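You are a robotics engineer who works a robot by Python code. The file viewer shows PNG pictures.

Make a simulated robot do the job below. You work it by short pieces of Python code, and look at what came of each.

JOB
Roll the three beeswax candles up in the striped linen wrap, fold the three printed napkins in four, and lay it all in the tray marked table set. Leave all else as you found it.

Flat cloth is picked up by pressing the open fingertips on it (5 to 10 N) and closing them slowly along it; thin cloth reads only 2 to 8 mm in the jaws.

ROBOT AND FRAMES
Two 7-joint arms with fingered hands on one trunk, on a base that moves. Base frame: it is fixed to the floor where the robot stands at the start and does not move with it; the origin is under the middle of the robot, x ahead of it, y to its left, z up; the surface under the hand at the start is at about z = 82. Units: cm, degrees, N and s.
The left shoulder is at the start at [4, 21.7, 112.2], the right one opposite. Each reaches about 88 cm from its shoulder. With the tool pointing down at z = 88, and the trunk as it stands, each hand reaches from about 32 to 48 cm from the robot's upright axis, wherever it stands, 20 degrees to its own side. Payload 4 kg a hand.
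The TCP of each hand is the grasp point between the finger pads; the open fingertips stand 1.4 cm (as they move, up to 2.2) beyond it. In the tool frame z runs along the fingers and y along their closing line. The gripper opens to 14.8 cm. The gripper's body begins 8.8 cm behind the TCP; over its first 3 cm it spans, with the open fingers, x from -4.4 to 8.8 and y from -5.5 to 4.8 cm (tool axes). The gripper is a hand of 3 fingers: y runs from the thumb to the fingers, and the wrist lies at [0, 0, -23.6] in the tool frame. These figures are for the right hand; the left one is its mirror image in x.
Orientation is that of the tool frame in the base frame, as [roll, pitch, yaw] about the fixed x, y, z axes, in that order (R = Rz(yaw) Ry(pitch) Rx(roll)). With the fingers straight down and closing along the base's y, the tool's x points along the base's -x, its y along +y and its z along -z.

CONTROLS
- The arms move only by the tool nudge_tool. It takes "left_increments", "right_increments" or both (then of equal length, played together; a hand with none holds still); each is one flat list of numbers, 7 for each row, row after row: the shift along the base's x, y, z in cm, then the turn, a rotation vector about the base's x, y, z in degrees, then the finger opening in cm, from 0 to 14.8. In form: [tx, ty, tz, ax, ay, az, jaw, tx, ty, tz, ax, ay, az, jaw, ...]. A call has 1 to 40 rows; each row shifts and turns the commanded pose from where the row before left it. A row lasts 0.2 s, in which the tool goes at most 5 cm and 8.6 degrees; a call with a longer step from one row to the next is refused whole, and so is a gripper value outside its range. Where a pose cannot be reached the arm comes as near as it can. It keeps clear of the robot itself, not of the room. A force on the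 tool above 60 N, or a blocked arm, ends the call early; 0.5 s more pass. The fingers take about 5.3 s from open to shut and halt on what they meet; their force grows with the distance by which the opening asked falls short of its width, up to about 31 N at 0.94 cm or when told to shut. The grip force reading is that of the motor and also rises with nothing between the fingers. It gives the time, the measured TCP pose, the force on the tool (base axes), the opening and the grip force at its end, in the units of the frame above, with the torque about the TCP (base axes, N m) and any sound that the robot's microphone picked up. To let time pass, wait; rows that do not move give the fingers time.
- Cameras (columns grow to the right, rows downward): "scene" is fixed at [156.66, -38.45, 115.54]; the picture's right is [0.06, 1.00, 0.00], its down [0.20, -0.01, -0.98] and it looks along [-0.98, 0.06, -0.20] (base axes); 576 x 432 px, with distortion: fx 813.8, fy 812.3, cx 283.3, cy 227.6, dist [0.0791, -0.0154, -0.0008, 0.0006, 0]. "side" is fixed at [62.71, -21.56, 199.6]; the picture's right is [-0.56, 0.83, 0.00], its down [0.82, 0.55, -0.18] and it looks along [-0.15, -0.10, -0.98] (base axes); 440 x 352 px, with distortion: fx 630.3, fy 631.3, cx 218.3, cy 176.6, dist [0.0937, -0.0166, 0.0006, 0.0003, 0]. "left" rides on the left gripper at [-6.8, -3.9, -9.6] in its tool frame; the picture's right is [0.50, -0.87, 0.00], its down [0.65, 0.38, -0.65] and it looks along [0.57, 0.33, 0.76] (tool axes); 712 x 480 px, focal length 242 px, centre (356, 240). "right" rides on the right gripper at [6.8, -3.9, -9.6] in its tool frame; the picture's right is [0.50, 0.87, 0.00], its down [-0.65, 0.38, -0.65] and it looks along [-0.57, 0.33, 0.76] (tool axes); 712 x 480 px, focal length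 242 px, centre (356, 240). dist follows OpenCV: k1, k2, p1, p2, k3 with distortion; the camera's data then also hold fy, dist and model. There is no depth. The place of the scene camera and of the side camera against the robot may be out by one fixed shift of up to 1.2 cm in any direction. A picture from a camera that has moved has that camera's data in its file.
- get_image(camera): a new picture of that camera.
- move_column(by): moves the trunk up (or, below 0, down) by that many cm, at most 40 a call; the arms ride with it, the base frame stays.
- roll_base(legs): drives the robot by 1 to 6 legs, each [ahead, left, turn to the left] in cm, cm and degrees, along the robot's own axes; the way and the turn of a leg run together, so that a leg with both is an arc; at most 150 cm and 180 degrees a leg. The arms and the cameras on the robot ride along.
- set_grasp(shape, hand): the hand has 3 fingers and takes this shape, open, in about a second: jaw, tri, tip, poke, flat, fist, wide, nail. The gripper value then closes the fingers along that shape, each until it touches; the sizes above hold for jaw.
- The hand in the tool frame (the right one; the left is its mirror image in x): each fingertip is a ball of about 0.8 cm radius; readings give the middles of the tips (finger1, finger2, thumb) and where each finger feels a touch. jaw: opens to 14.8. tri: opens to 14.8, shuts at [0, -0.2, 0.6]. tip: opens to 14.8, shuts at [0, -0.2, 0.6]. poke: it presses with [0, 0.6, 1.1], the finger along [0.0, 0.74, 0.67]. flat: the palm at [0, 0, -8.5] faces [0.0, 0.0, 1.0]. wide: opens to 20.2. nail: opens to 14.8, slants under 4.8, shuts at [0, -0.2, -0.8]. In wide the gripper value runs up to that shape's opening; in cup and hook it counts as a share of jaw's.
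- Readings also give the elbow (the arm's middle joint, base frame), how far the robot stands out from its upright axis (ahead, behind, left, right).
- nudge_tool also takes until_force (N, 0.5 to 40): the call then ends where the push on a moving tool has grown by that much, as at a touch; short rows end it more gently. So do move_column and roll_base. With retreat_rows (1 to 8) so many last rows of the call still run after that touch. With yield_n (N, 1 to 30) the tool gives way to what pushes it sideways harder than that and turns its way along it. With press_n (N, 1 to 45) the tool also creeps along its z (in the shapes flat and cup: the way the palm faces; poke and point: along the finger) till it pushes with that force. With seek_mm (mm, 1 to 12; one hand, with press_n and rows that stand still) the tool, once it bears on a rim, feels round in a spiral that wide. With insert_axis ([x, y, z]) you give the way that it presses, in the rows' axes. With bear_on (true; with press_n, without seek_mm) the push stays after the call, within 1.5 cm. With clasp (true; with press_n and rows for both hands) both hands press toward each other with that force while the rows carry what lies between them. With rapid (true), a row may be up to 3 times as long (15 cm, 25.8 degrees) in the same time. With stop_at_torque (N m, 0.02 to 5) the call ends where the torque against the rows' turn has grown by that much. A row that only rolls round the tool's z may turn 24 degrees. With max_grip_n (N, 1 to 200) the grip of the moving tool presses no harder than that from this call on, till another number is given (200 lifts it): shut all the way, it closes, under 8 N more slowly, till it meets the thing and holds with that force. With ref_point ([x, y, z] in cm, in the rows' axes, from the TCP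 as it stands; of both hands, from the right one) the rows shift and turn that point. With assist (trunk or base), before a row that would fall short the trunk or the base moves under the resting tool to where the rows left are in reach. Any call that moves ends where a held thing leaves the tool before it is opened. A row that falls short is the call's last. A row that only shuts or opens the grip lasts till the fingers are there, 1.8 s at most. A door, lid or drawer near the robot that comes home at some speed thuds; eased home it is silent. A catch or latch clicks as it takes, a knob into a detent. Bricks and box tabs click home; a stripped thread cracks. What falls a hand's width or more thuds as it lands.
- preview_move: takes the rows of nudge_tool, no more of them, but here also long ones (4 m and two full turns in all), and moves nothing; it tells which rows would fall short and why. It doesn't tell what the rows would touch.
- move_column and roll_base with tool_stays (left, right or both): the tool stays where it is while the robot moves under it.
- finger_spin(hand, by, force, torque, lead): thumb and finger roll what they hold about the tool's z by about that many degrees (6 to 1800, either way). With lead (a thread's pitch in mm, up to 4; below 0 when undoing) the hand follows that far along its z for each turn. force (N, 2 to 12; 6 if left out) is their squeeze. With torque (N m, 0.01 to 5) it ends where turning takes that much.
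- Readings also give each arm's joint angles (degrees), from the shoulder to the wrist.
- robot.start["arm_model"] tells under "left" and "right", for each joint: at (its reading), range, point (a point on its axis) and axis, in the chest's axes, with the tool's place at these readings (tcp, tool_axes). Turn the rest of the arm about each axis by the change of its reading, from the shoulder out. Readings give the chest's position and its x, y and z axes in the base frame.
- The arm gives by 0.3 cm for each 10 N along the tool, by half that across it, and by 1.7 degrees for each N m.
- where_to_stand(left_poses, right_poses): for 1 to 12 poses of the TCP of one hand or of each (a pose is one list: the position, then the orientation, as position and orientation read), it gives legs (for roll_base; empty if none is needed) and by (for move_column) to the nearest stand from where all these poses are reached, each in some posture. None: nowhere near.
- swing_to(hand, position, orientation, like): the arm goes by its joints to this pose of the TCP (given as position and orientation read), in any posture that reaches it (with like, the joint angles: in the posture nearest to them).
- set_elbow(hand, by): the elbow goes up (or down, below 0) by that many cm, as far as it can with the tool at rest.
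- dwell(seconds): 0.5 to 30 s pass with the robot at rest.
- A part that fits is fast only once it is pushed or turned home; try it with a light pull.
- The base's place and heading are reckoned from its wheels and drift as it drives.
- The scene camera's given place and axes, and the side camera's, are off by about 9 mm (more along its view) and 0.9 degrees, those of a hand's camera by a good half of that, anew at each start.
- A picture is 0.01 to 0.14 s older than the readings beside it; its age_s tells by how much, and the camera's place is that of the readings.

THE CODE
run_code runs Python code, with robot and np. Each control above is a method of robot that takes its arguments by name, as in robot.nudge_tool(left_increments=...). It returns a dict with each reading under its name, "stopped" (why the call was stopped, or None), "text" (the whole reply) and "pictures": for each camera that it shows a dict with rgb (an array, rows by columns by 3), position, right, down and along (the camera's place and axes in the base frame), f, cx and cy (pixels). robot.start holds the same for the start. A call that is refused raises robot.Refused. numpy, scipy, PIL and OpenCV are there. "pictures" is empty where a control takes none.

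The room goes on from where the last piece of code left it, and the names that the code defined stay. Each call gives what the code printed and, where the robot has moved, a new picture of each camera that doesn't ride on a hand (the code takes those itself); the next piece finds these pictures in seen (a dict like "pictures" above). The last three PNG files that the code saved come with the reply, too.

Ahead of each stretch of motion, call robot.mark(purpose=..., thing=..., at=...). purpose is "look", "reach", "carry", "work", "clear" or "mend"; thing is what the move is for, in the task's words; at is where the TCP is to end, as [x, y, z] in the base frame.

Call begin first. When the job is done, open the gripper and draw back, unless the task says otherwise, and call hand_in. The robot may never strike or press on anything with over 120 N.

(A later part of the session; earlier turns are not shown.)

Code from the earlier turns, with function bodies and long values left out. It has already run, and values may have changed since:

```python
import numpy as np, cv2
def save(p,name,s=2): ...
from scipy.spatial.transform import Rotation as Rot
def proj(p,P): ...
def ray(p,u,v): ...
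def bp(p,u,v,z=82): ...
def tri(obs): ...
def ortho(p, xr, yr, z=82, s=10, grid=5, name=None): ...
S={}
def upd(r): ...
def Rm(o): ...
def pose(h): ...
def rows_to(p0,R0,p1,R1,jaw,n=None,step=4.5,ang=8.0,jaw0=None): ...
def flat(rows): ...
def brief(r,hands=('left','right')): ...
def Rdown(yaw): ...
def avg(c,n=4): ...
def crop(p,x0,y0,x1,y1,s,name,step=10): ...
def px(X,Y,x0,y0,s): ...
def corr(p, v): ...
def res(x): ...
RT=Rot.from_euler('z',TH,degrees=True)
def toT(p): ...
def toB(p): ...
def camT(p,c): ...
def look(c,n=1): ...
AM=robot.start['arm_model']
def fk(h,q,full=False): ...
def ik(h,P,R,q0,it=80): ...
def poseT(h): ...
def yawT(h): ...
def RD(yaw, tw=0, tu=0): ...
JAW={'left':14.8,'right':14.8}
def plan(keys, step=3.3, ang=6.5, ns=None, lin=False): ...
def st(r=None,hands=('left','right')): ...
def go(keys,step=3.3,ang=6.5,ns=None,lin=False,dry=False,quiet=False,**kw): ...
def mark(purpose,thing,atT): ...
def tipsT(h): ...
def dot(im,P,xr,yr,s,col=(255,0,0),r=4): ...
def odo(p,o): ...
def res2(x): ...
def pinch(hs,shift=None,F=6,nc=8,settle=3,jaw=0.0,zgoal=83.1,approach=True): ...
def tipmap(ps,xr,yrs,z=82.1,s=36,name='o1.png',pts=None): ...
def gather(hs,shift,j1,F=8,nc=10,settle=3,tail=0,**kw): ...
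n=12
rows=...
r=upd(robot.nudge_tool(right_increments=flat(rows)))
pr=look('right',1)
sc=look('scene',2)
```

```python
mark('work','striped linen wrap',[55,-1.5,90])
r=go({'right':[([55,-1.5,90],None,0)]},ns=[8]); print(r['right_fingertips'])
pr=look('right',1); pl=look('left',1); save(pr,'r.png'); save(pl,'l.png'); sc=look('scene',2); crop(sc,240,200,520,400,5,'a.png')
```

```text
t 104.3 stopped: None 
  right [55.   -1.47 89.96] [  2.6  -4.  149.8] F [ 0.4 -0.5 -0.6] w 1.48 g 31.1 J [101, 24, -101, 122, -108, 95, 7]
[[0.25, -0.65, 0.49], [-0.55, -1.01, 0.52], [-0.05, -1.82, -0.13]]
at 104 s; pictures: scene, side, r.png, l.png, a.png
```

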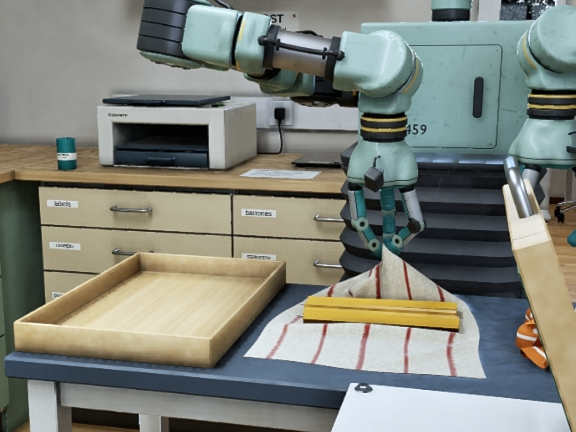

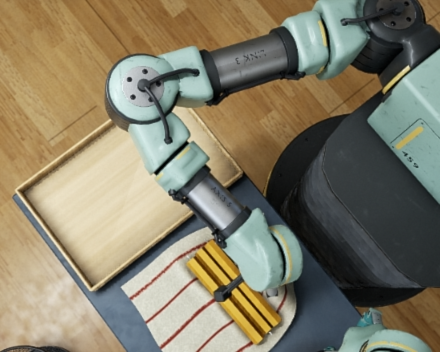

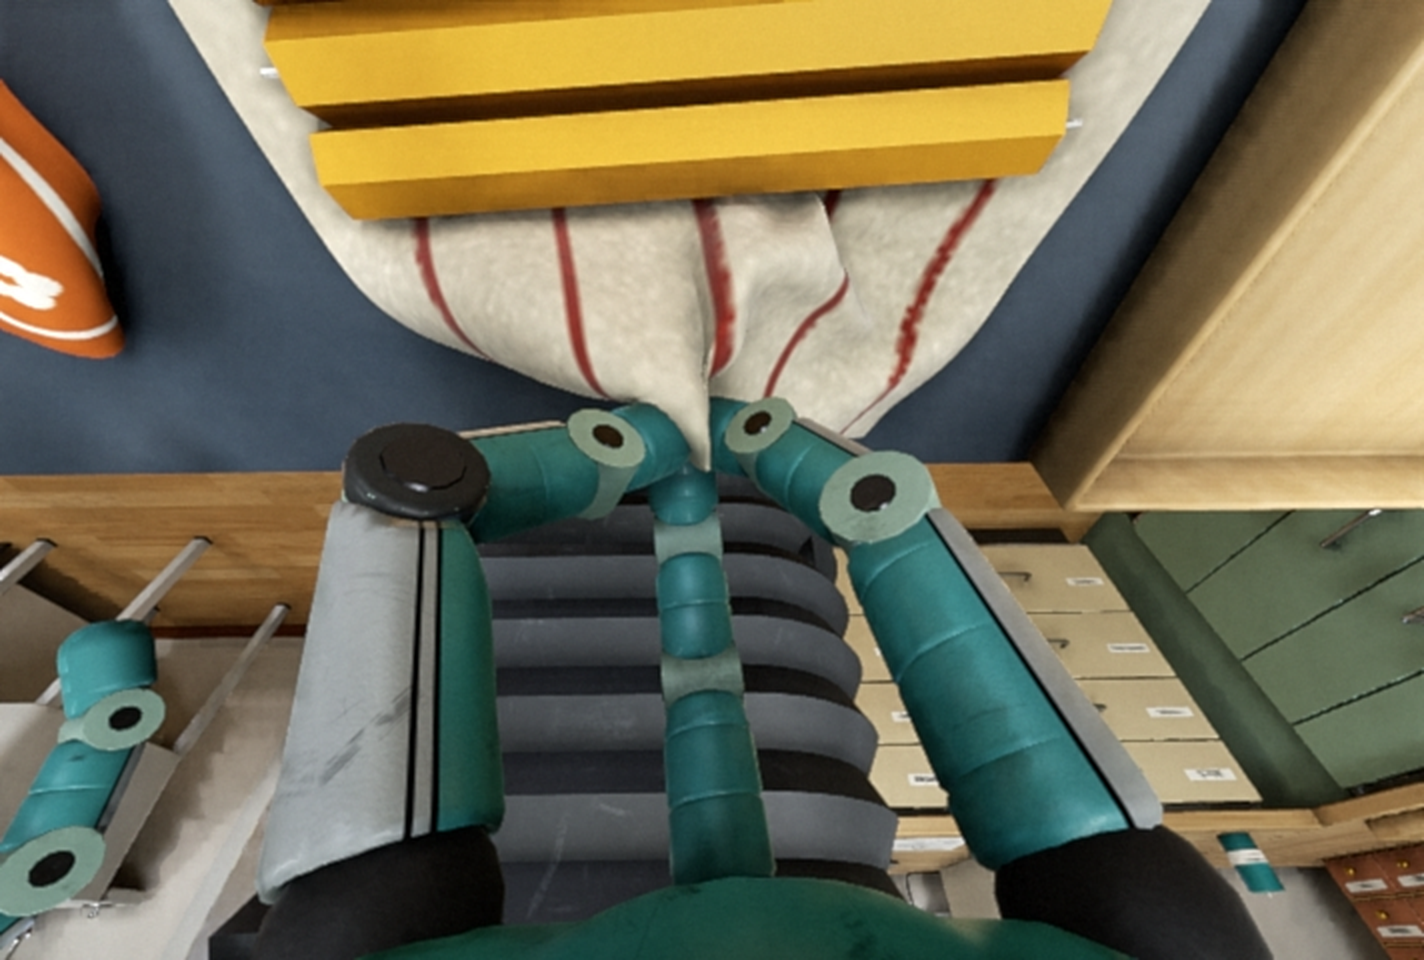

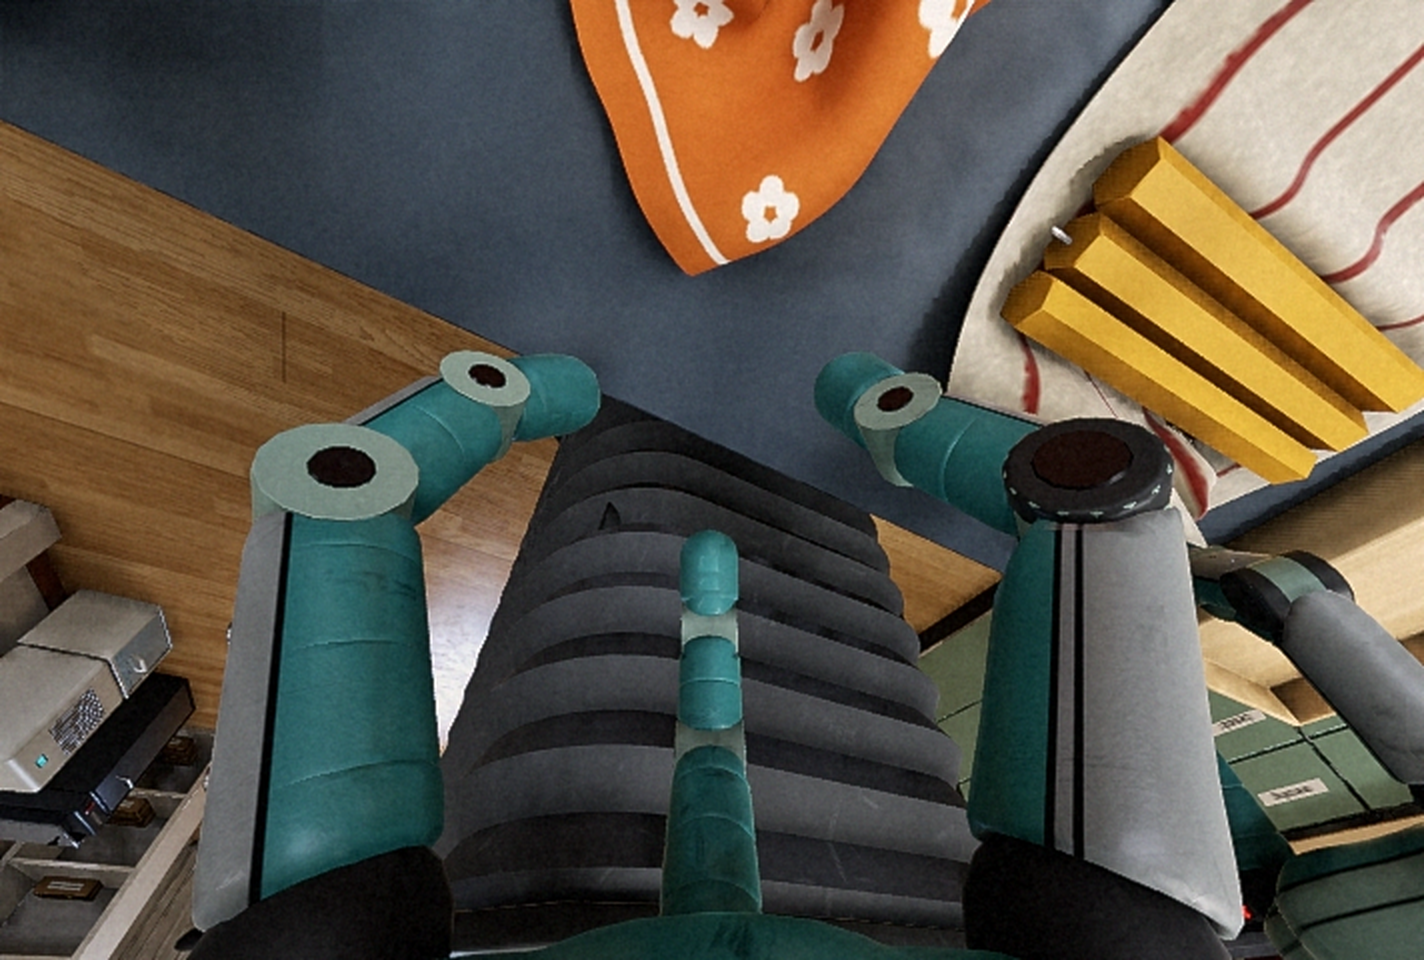

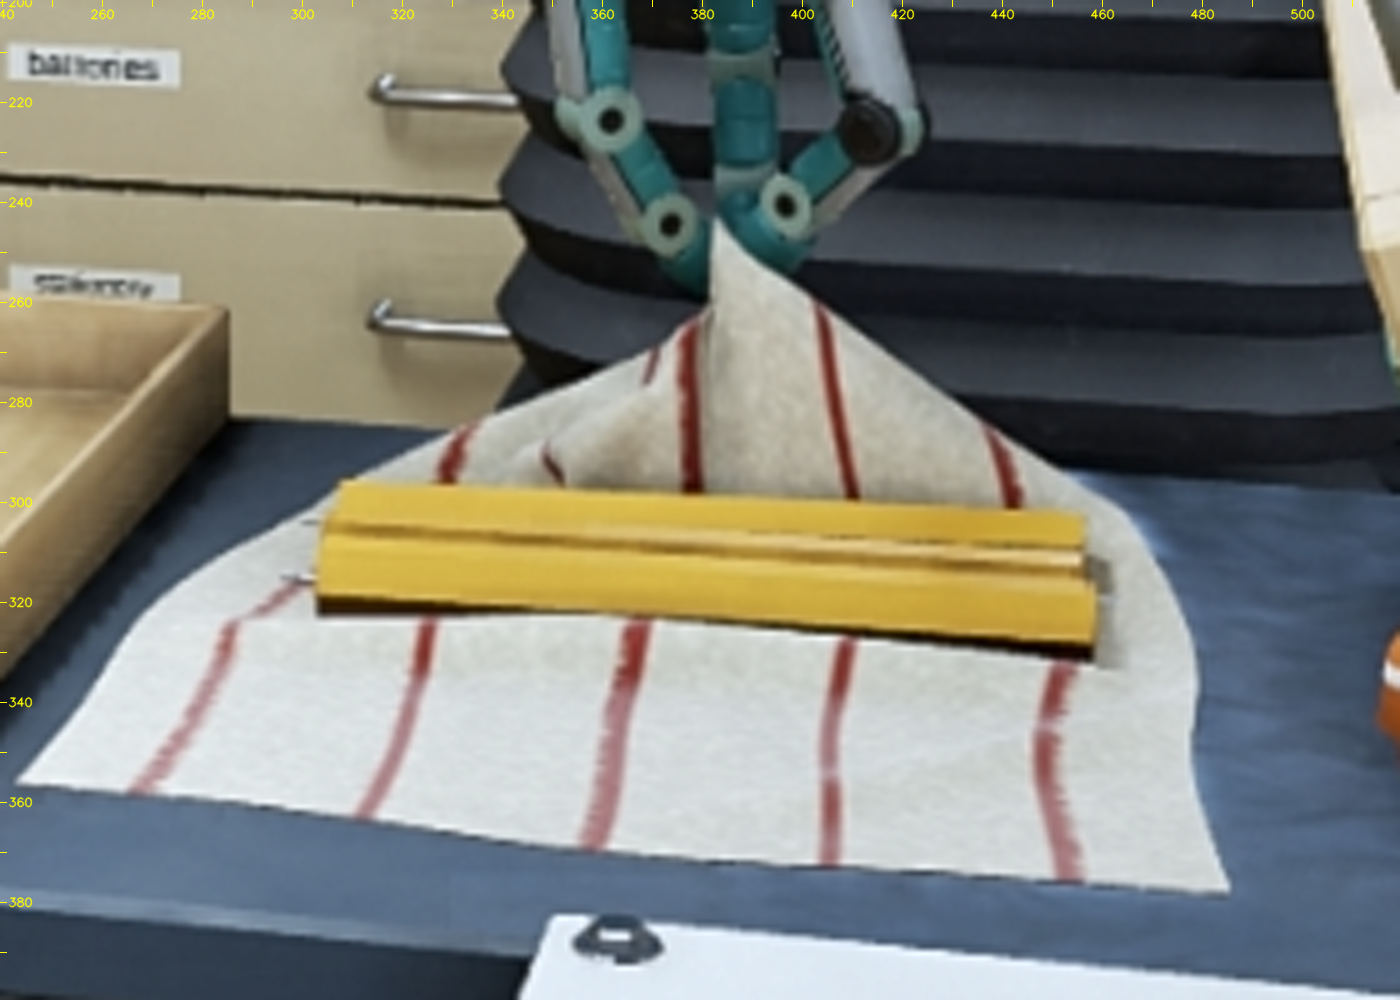

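```python
mark('work','striped linen wrap',[66,0.3,85.6])
r=go({'right':[([58.5,0.3,91.6],RD(150,10),0),([63,0.3,89.8],RD(150,18),0),([66,0.3,85.8],RD(150,25),0)]},ns=[5,5,5]); print(r['right_fingertips'])
pr=look('right',1); pl=look('left',1); save(pr,'r.png'); save(pl,'l.png'); sc=look('scene',2); crop(sc,240,200,520,400,5,'a.png')
```

```text
t 107.7 stopped: None 
  right [66.02  0.42 85.87] [ 13.1 -21.4 147.6] F [ 0.1 -0.6  1.8] w 1.48 g 31.4 J [95, 11, -108, 72, -93, 107, -38]
[[0.25, -0.65, 0.49], [-0.55, -1.01, 0.52], [-0.05, -1.82, -0.13]]
at 108 s; pictures: scene, side, r.png, l.png, a.png
```

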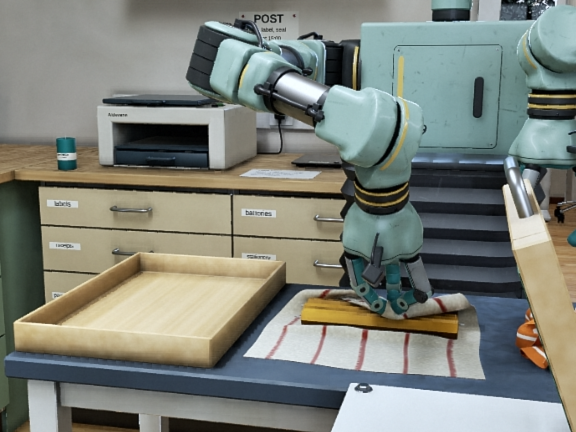

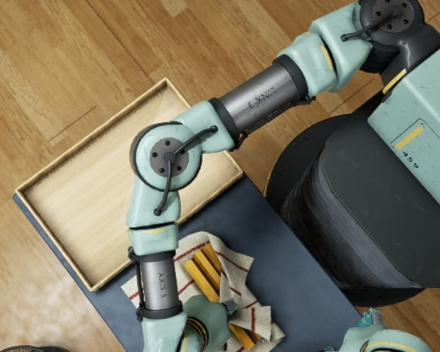

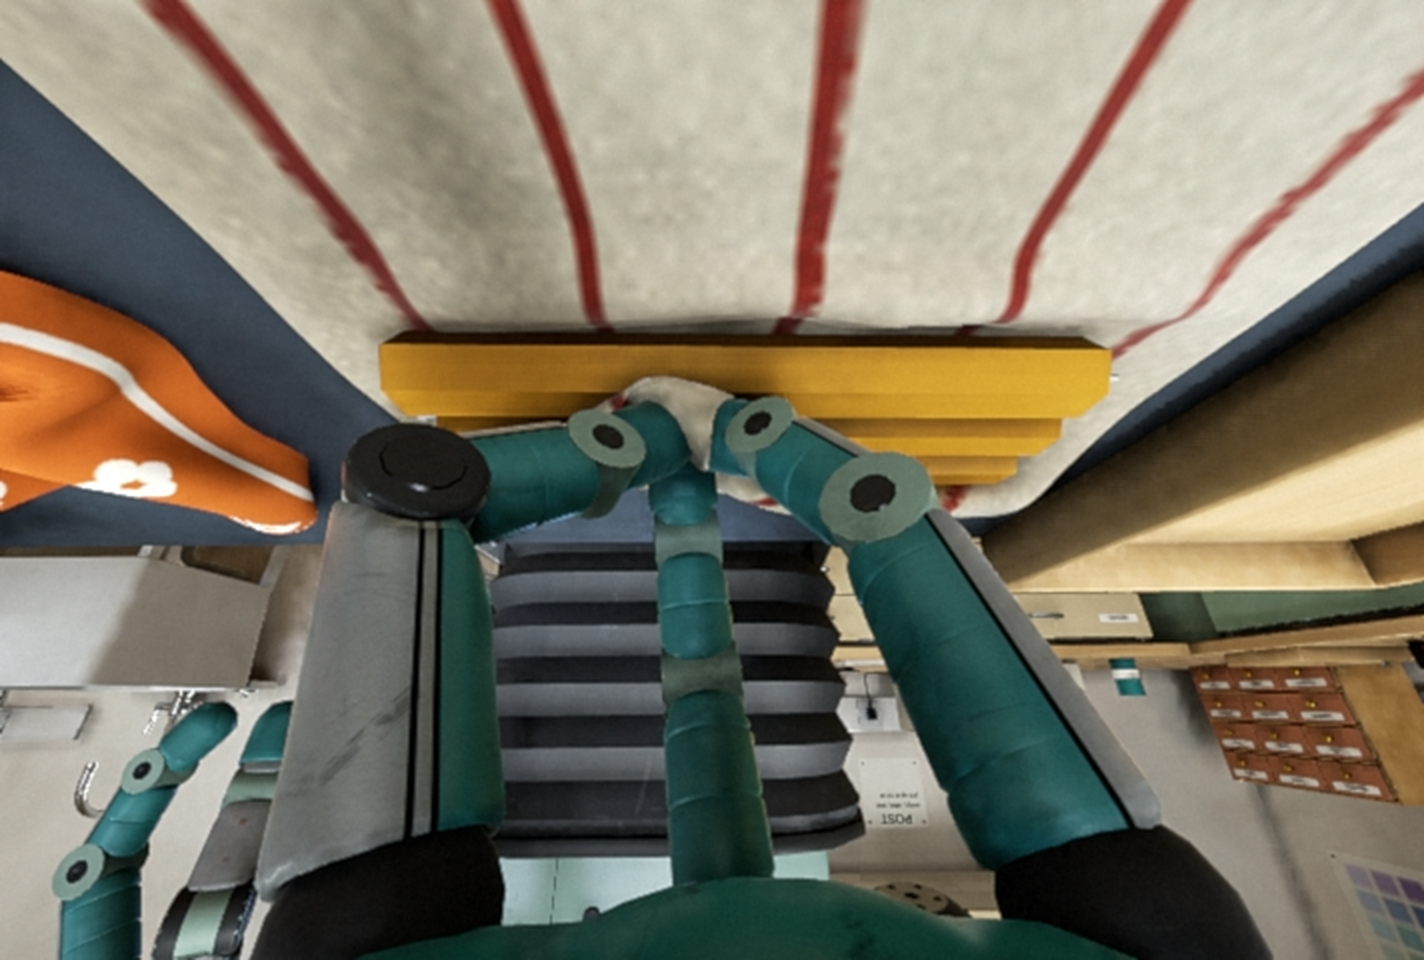

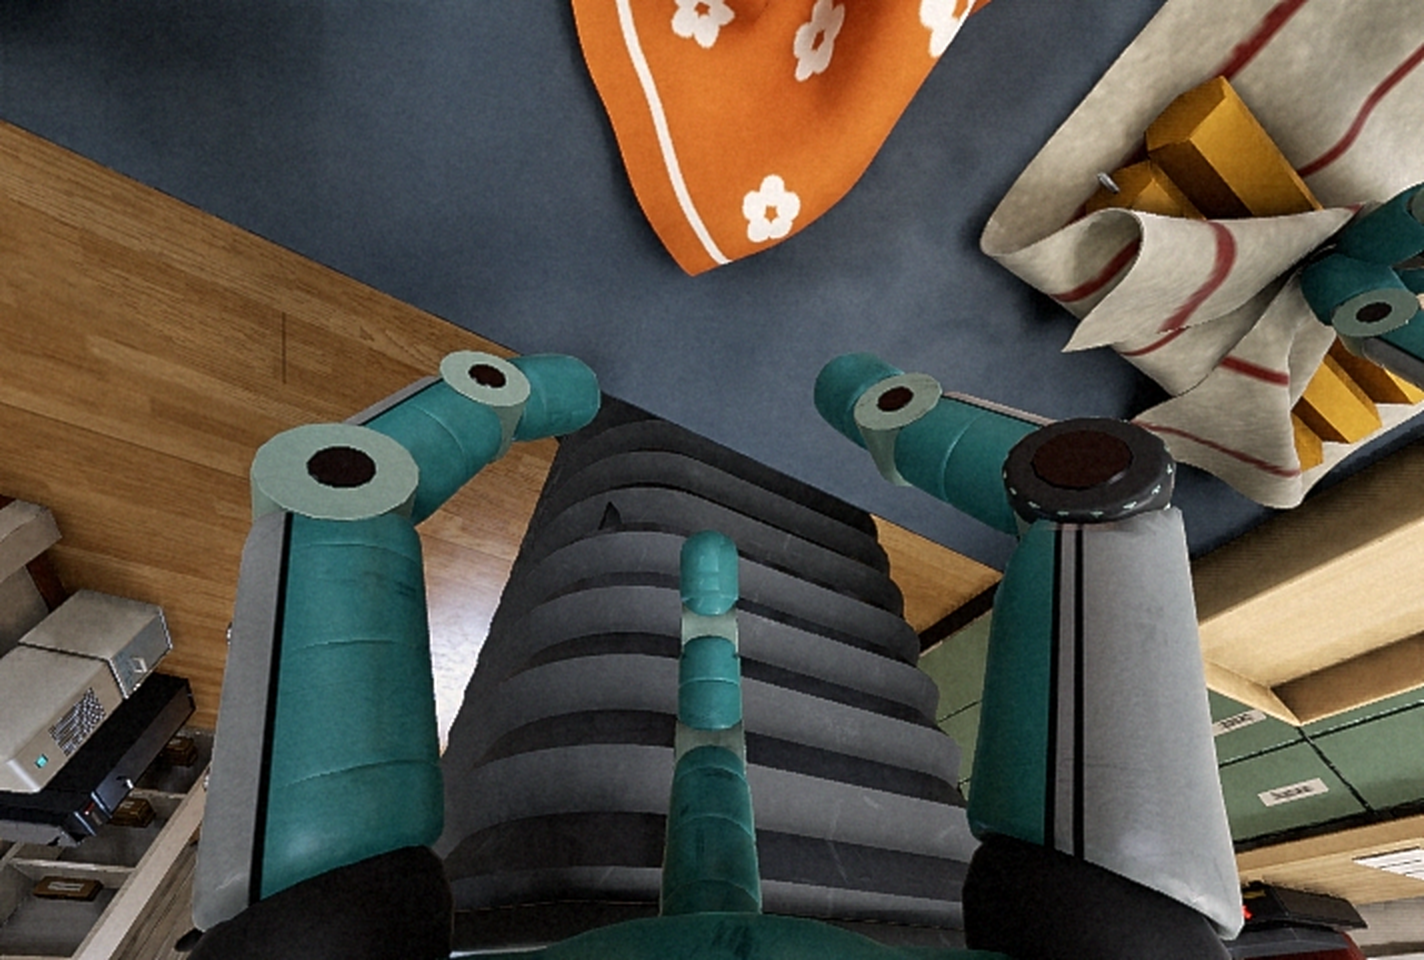

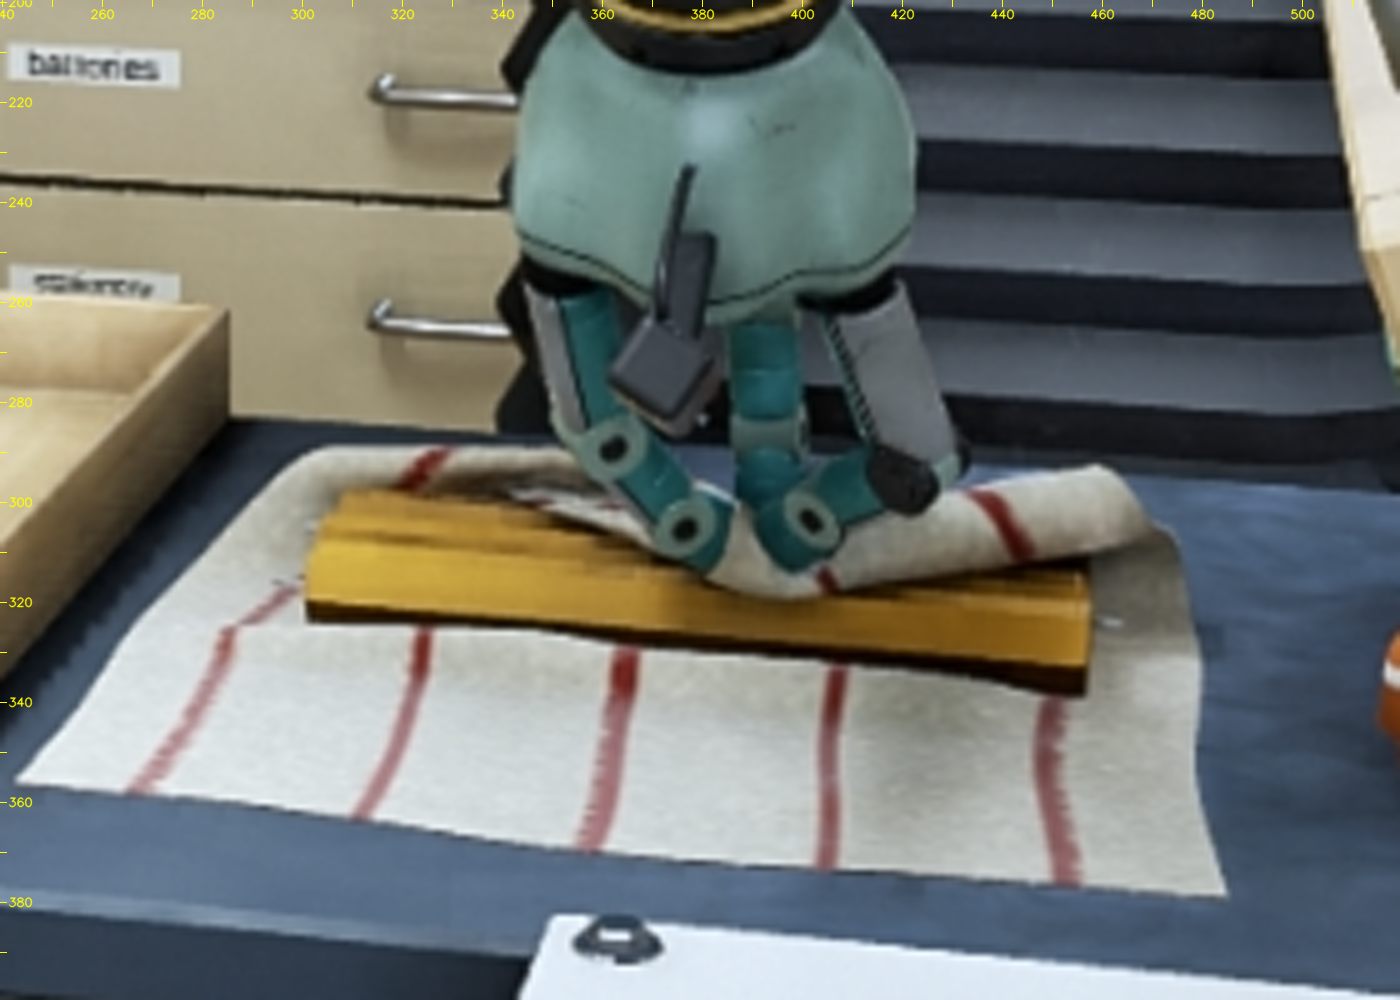

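```python
sd=look('side',3); crop(sd,160,210,320,352,8,'a.png'); crop(pl,470,60,712,270,5,'b.png')
```

```text
at 108 s; pictures: a.png, b.png
```

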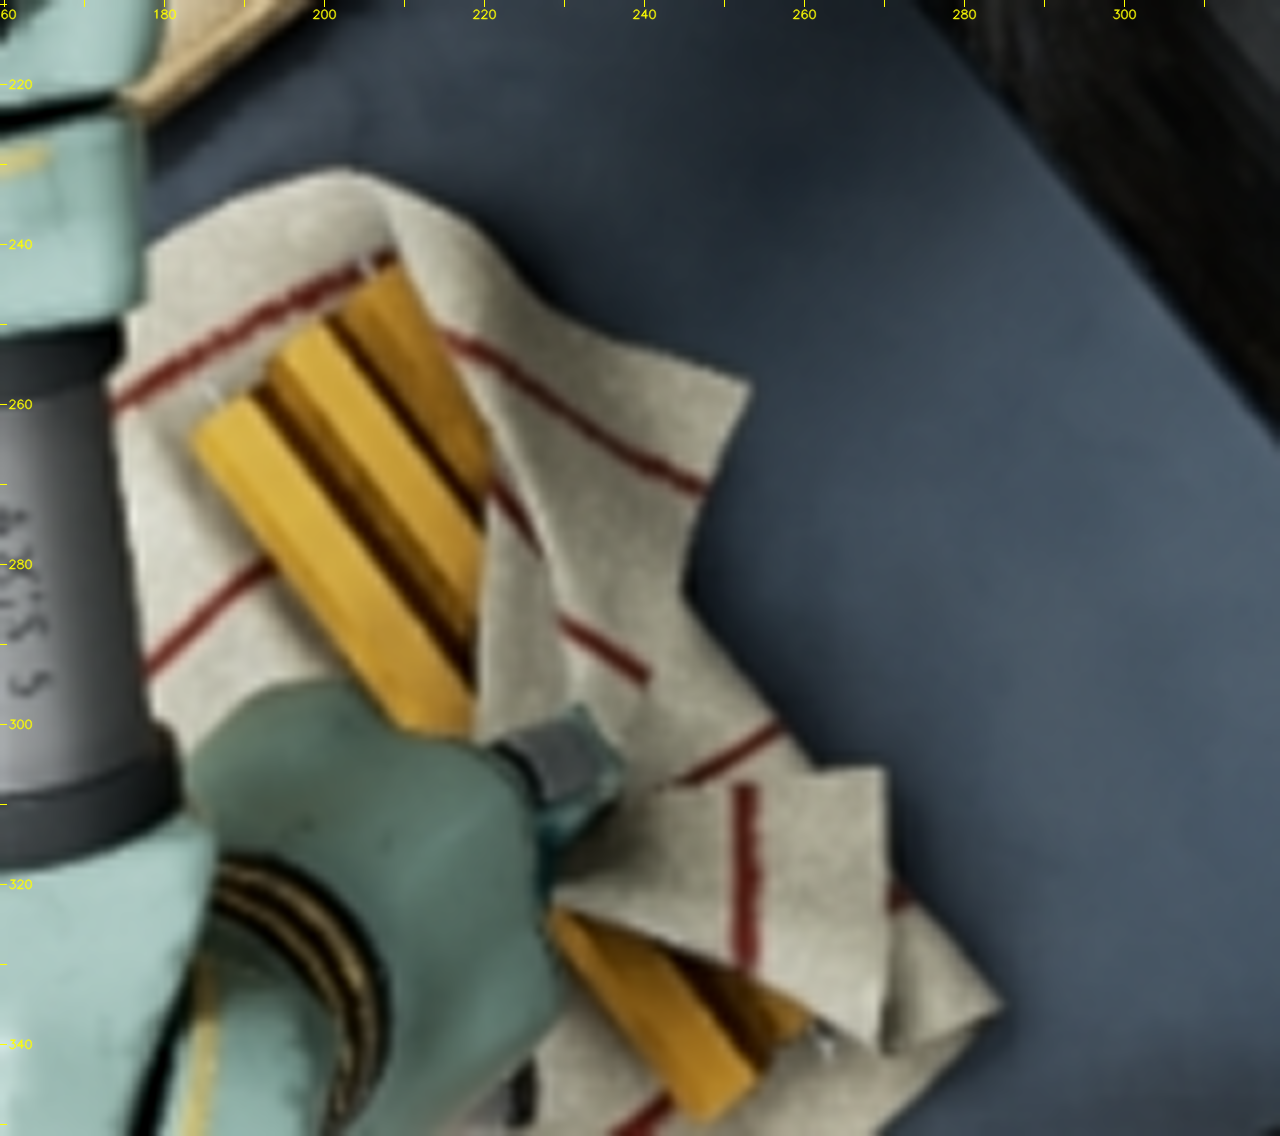

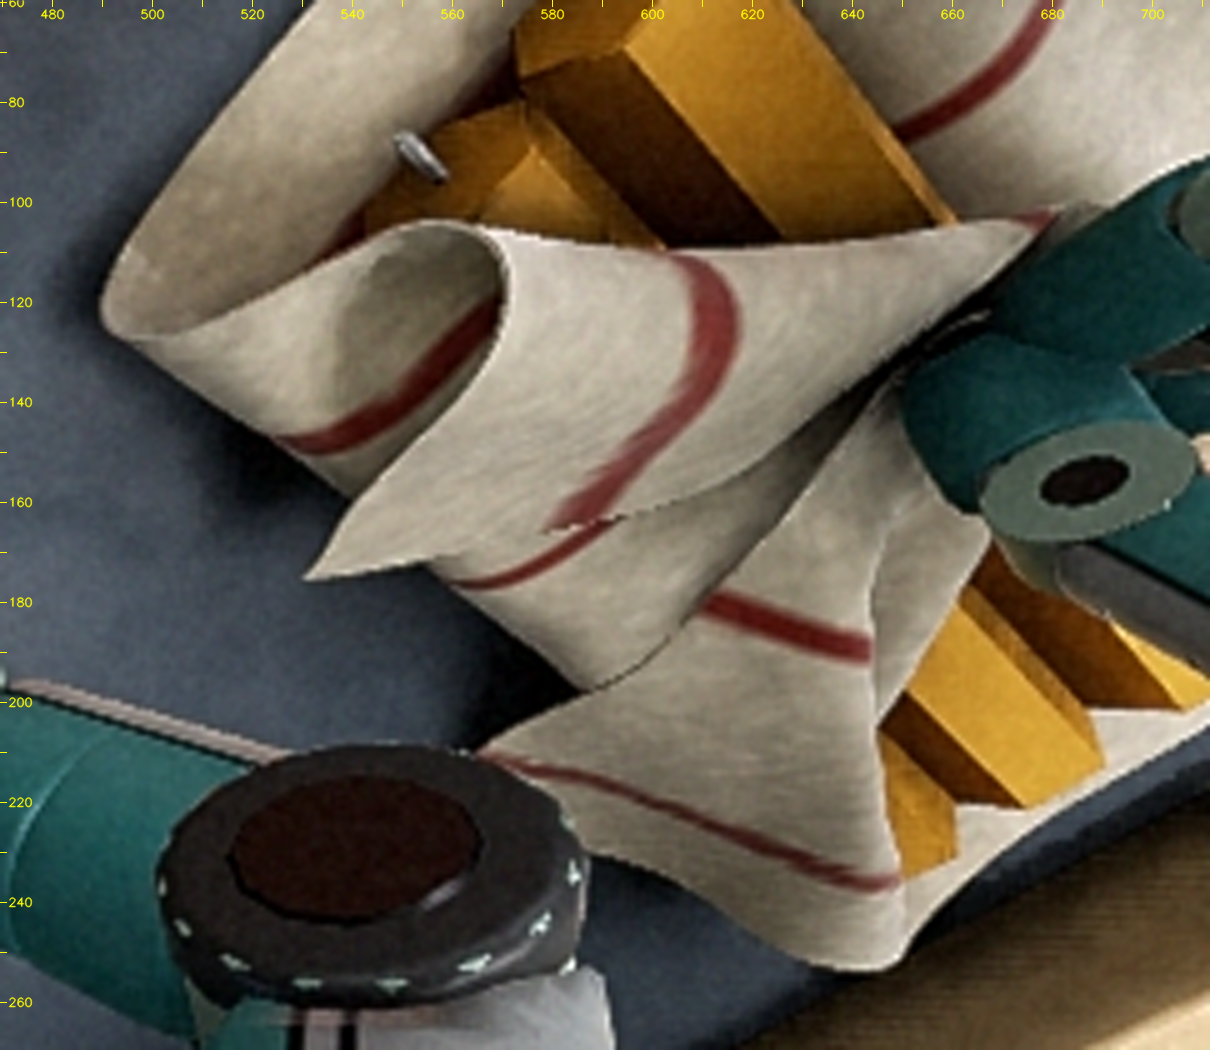

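```python
def T2(*obs):
    X,e=tri([(p,*px(x,y,*c)) for p,c,x,y in obs]); return X.round(2),e
cs=(160,210,8); cb=(470,60,5)
print('L corner',T2((sd,cs,885,767),(pl,cb,303,578)))
print('L stripe at edge',T2((sd,cs,743,785),(pl,cb,565,527)))
print('L loop',T2((sd,cs,882,1045),(pl,cb,480,228)))
print('L fold end',T2((sd,cs,1003,1005),(pl,cb,102,315)))
print('R stripe at edge',T2((sd,cs,703,492),(pl,cb,478,752)))
print('R stripe2 at edge',T2((sd,cs,648,678),(pl,cb,708,603)))
print('R corner',bp(sd,*px(751,385,*cs),82.5))
print('wick',T2((sd,cs,830,1052),(pl,cb,403,140)))
for n,(x_,y_) in dict(Bl=(730,1095),Br=(215,422),Cr=(300,335),Ar=(370,285)).items(): print(n,bp(sd,*px(x_,y_,*cs),84.1))
```

```text
L corner (array([59.32,  5.78, 83.53]), [0.06, 0.06])
L stripe at edge (array([61.98,  4.03, 84.54]), [0.2, 0.2])
L loop (array([63.28, 10.13, 85.81]), [0.03, 0.03])
L fold end (array([60.48, 11.47, 82.72]), [0.07, 0.07])
R stripe at edge (array([58.65, -1.5 , 82.45]), [0.06, 0.06])
R stripe2 at edge (array([62.29,  0.9 , 84.67]), [0.1, 0.1])
R corner [56.31 -2.71 82.5 ]
wick (array([64.11,  9.81, 82.83]), [0.15, 0.15])
Bl [66.59  9.05 84.1 ]
Br [66.53 -9.63 84.1 ]
Cr [63.81 -9.97 84.1 ]
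Ar [61.86 -9.87 84.1 ]
at 108 s; pictures: none, as the robot has not moved
```

```python
FAZ={'right':{'f1':150,'f2':30,'th':-90},'left':{'f1':30,'f2':150,'th':-90}}
def RA(h,az,tilt,low='f2',extra=0):
    # tool points towards azimuth az, leaning by tilt; finger `low` trails underneath
    yaw=az+180-FAZ[h][low]+extra
    a=np.radians(az); axis=np.array([np.sin(a),-np.cos(a),0])
    return Rot.from_rotvec(axis*tilt,degrees=True)*Rdown(yaw)
print(RA('left',-40,35).apply([0,0,1]))
def tips_at(h,p,R,jaw):
    r=jaw/2+0.8; sx=1 if h=='right' else -1
    return np.array(p)+R.apply([[sx*.866*r,.5*r,.6],[-sx*.866*r,.5*r,.6],[0,-r,.6]])
print(tips_at('left',[57.5,9.5,87],RA('left',-40,35),3))
mark('reach','corner of the striped linen wrap',[57.5,9.5,87])
r=go({'left':[([57.5,9.8,87.2],RA('left',-40,35),3.0)]},ang=7.5)
pl2=look('left',2); save(pl2,'l.png'); tipmap([('left',pl2)],(52,70),[(-8,16)],z=84.3)
```

```text
[ 0.44 -0.37 -0.82]
[[59.77 10.2  87.17]
 [56.32 10.49 85.19]
 [57.2   7.15 87.17]]
11 rows; left hand would fall short: row 8, 10 (row 8: joint 4 at its end (1 is at the shoulder); short by 0.9 cm and 7.0 degrees; the last pose is in reach with the trunk moved by 5.0 cm; with assist the robot looks for a place from which the rows are in reach)
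left fingertips at the last pose, as now bent (base frame): [[61.6, -7.6, 87.8], [56.3, -5.5, 84.5], [56.0, -11.2, 87.8]]
Traceback (most recent call last):
  File "code41", line 14, in <module>
    r=go({'left':[([57.5,9.8,87.2],RA('left',-40,35),3.0)]},ang=7.5)
  File "code11", line 47, in go
    raise RuntimeError('not in reach')
RuntimeError: not in reach
at 108 s; pictures: scene, side
```

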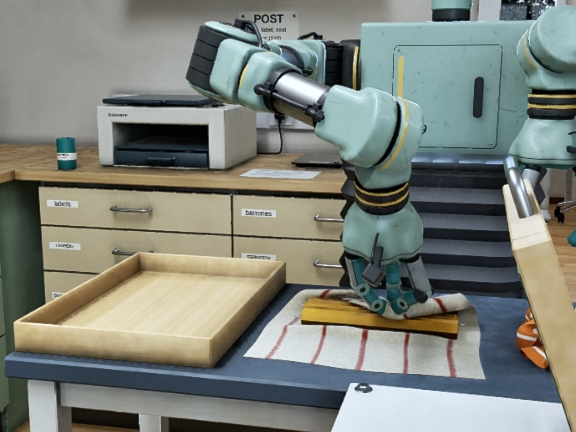

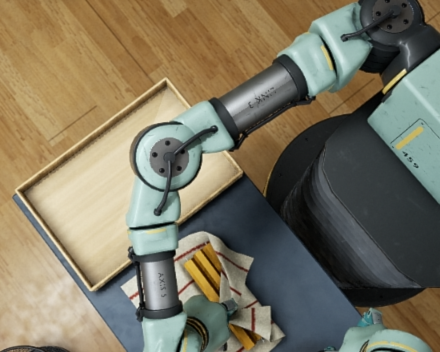

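```python
def chest():
    return toT(S['chest position']), RT.inv()*Rot.from_matrix(np.array(S['chest axes']).T)
def ikT(h,p,R,d=(0,0,0),q0=None):
    c,Rc=chest(); c=c+np.array(d)
    best=None
    for q in ([q0] if q0 is not None else [[95,25,-100,110,-115,95,j] for j in(-100,0,100)]):
        q,e=ik(h,Rc.inv().apply(np.array(p)-c),Rc.inv()*R,q,it=60)
        if best is None or e<best[1]-0.05: best=(q,e)
    return best
tests=[('left',[57.5,9.8,87.2],RA('left',-40,35)),('left',[60,7,84],RA('left',-40,35)),('right',[57,-5,84],RA('right',40,35)),('right',[78,0,83.7],RD(90)),('left',[77,40,85],RD(60)),('right',[70,22,85],RD(120)),('right',[66,-34,85],RD(0)),('left',[47,8,83],RA('left',0,35)),('right',[47,-8,83],RA('right',0,35))]
for d in[(0,0,0),(0,0,10),(0,0,18),(-8,0,0),(-8,0,10)]:
    print(d,[(round(float(e),1),int(q[3]),int(q[4])) for q,e in[ikT(h,p,R,d) for h,p,R in tests]])
```

```text
(0, 0, 0) [(1.8, 140, -157), (0.6, 135, -160), (2.4, 140, -160), (0.0, 64, -132), (0.0, 71, -121), (0.0, 49, -131), (0.0, 98, -125), (3.5, 140, -160), (8.9, 140, -160)]
(0, 0, 10) [(2.9, 132, -160), (2.8, 122, -160), (2.8, 131, -160), (0.0, 56, -137), (0.0, 65, -122), (0.3, 43, -134), (0.0, 93, -127), (3.6, 135, -160), (6.5, 140, -160)]
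(0, 0, 18) [(4.2, 121, -160), (4.0, 111, -160), (3.3, 119, -160), (0.0, 42, -138), (0.0, 55, -122), (1.4, 39, -137), (0.0, 85, -128), (5.0, 120, -160), (10.2, 140, -160)]
(-8, 0, 0) [(0.0, 129, -153), (0.0, 120, -155), (0.0, 130, -153), (0.6, 10, -125), (0.0, 29, -116), (2.8, 34, -123), (0.0, 77, -123), (0.3, 140, -160), (4.7, 140, -160)]
(-8, 0, 10) [(0.5, 121, -160), (0.4, 111, -160), (0.6, 120, -160), (1.7, 6, -94), (0.4, 10, -114), (3.6, 32, -127), (0.0, 71, -123), (2.1, 127, -160), (5.2, 133, -160)]
at 108 s; pictures: none, as the robot has not moved
```

```python
def ikT2(h,p,R,d,seeds):
    out=[ikT(h,p,R,d,q0=s) for s in seeds]
    rg=np.array(AM[h]['range'])
    out.sort(key=lambda o:(round(o[1],0),-np.min(np.minimum(o[0]-rg[:,0],rg[:,1]-o[0]))))
    return out[0]
sA=[[95,25,-100,110,-115,95,j] for j in(-100,0,100)]+[[60,45,-70,120,-130,110,j] for j in(-100,0,100)]
sB=[[95,25,-100,110,j5,-95,j] for j in(-100,0,100) for j5 in(-20,20)]
for nm,sds in(('A',sA),('B',sB)):
  for d in[(0,0,0),(-6,0,0),(-6,0,-8),(-6,0,10)]:
    print(nm,d)
    for h,p,R in tests[:1]+tests[3:4]+tests[7:]:
        q,e=ikT2(h,p,R,d,sds); print('    ',h,p,round(e,1),q.round().astype(int).tolist())
```

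```text
A (0, 0, 0)
     left [57.5, 9.8, 87.2] 1.8 [77, 35, -88, 140, -157, 94, -23]
     right [78, 0, 83.7] 0.0 [85, 11, -91, 64, -126, 104, 20]
     left [47, 8, 83] 3.5 [96, -16, -121, 140, -160, 123, 59]
     right [47, -8, 83] 8.9 [92, -1, -123, 140, -160, 125, 47]
A (-6, 0, 0)
     left [57.5, 9.8, 87.2] 0.0 [94, 35, -108, 133, -152, 72, -9]
     right [78, 0, 83.7] 0.0 [86, -2, -92, 31, -123, 103, 1]
     left [47, 8, 83] 1.2 [104, -7, -127, 140, -160, 105, 62]
     right [47, -8, 83] 5.9 [98, 15, -125, 140, -160, 106, 41]
A (-6, 0, -8)
     left [57.5, 9.8, 87.2] 0.0 [88, 37, -83, 134, -144, 92, -28]
     right [78, 0, 83.7] 0.0 [94, -1, -93, 32, -121, 111, -3]
     left [47, 8, 83] 2.4 [97, 3, -100, 140, -160, 133, 28]
     right [47, -8, 83] 6.8 [92, 24, -91, 140, -156, 133, 7]
A (-6, 0, 10)
     left [57.5, 9.8, 87.2] 1.1 [79, 35, -109, 124, -160, 66, -12]
     right [78, 0, 83.7] 0.4 [78, -10, -109, 11, -102, 88, -5]
     left [47, 8, 83] 2.2 [98, -17, -143, 130, -160, 91, 77]
     right [47, -8, 83] 6.0 [101, 2, -143, 140, -160, 89, 66]
B (0, 0, 0)
     left [57.5, 9.8, 87.2] 1.8 [113, 23, -132, 140, 53, -57, -127]
     right [78, 0, 83.7] 0.0 [77, 10, -74, 64, 113, -119, -88]
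     left [47, 8, 83] 3.5 [83, -9, -114, 140, 123, -152, -23]
     right [47, -8, 83] 8.9 [-5, -19, -41, 140, 11, -160, -168]
B (-6, 0, 0)
     left [57.5, 9.8, 87.2] 0.0 [105, 31, -121, 133, 60, -61, -142]
     right [78, 0, 83.7] 0.0 [81, -2, -73, 31, 107, -111, -112]
     left [47, 8, 83] 1.4 [1, -19, -43, 140, 28, -160, -160]
     right [47, -8, 83] 6.1 [4, -16, -28, 140, 30, -160, -168]
B (-6, 0, -8)
     left [57.5, 9.8, 87.2] 0.0 [120, 30, -122, 134, 74, -54, -148]
     right [78, 0, 83.7] 0.0 [89, -2, -75, 32, 117, -120, -106]
     left [47, 8, 83] 2.4 [94, 4, -97, 140, 122, -141, -50]
     right [47, -8, 83] 6.8 [96, 24, -96, 140, 118, -125, -79]
B (-6, 0, 10)
     left [57.5, 9.8, 87.2] 0.0 [92, 28, -128, 126, 42, -60, -136]
     right [78, 0, 83.7] 0.4 [72, -12, -36, 11, 60, -97, -132]
     left [47, 8, 83] 0.0 [16, 11, -66, 133, 51, -153, -116]
     right [47, -8, 83] 1.3 [27, 33, -75, 140, 53, -138, -110]
at 108 s; pictures: none, as the robot has not moved
```

```python
mark('reach','corner of the striped linen wrap',[58.5,10.5,87])
r=go({'left':[([58.5,10.5,87.2],RA('left',-58,30),3.0)]},ang=7.5)
pl2=look('left',2); save(pl2,'l.png'); tipmap([('left',pl2)],(52,70),[(-8,16)],z=84.3)
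```

```text
t 111.2 stopped: None 
  left [58.52 10.51 87.16] [-16.3 -25.7 -24. ] F [-0.8 -1.2 -0.5] w 2.94 g 0.0 J [98, 39, -111, 137, -139, 62, -25]
at 111 s; pictures: scene, side, l.png, o1.png
```

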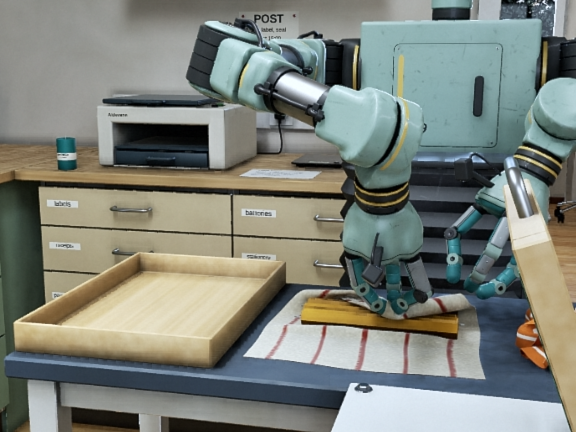

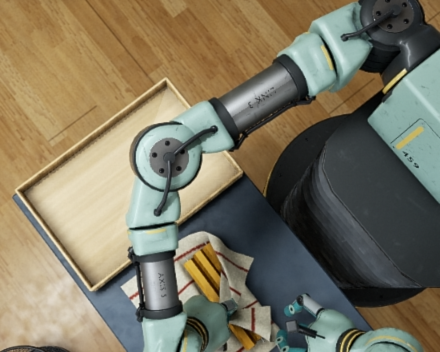

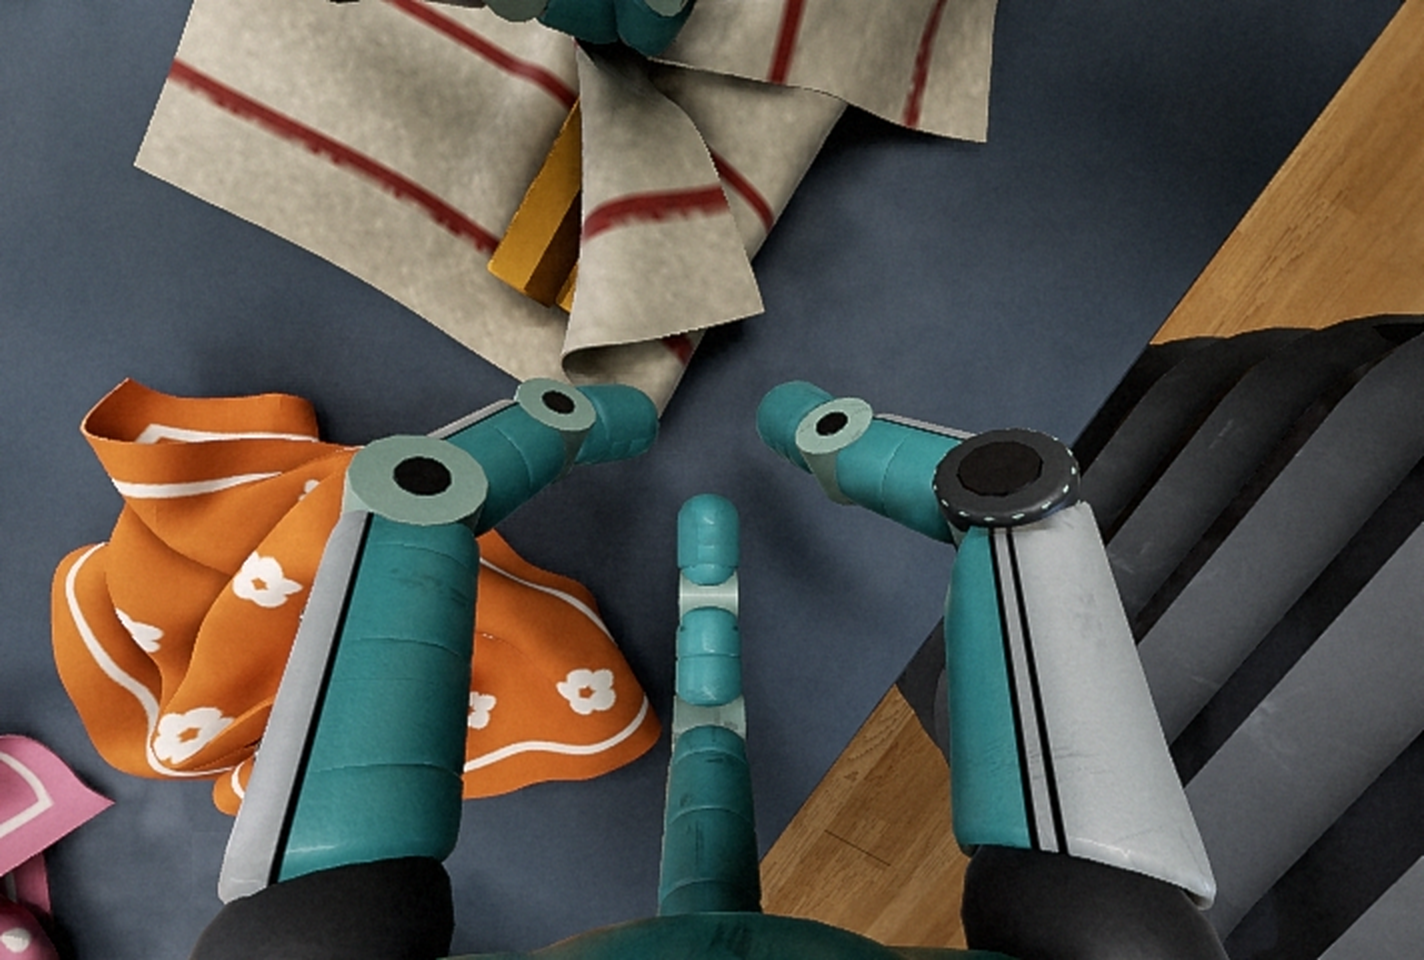

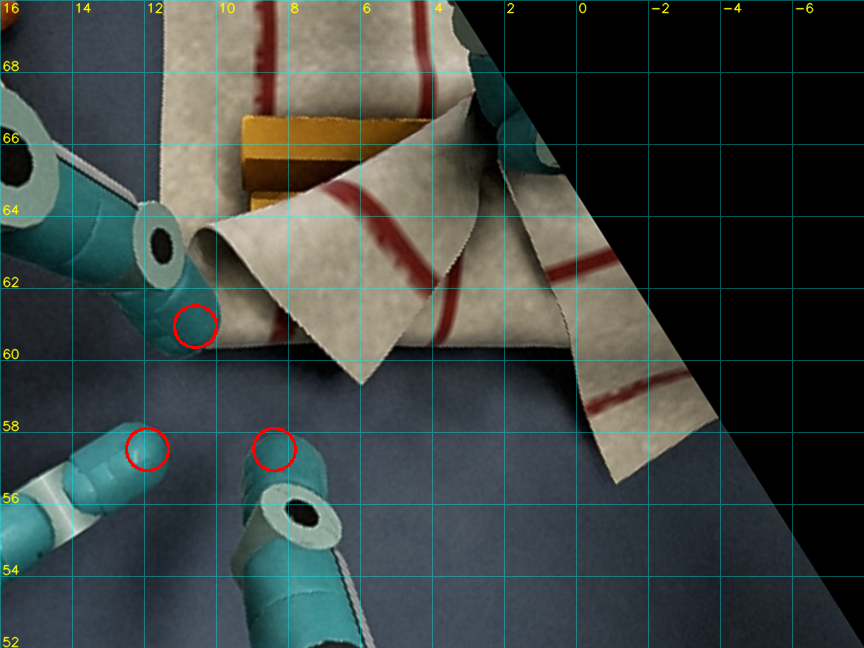

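```python
def tcp_for(h,tip,i,R,jaw): return np.array(tip)-tips_at(h,[0,0,0],R,jaw)[i]
RL=RA('left',-58,38)
k1=tcp_for('left',[58.2,9.0,83.05],1,RL,5.4); k2=tcp_for('left',[59.55,6.5,83.05],1,RL,5.4)
print(tips_at('left',k1,RL,5.4),tips_at('left',k2,RL,5.4),tipsT('right'))
r=go({'left':[(k1,RL,5.4),(k2,RL,5.4)]},ns=[5,4],until_force=4)
pl2=look('left',2); save(pl2,'l.png'); print(tipsT('left'))
```

```text
[[62.96  7.1  86.28]
 [58.2   9.   83.05]
 [57.82  3.89 86.28]] [[64.31  4.6  86.28]
 [59.55  6.5  83.05]
 [59.17  1.39 86.28]] [[66.32  0.84 85.19]
 [65.84  1.55 85.37]
 [66.88  2.01 85.61]]
t 114.4 stopped: None 
  left [60.83  4.42 85.64] [-21.2 -32.1 -21.9] F [ 0.  -0.8 -1.1] w 5.34 g 0.1 J [90, 32, -108, 132, -151, 61, -19]
[[64.33  4.52 86.18]
 [59.49  6.38 82.97]
 [59.17  1.37 86.22]]
at 114 s; pictures: scene, side, l.png
```

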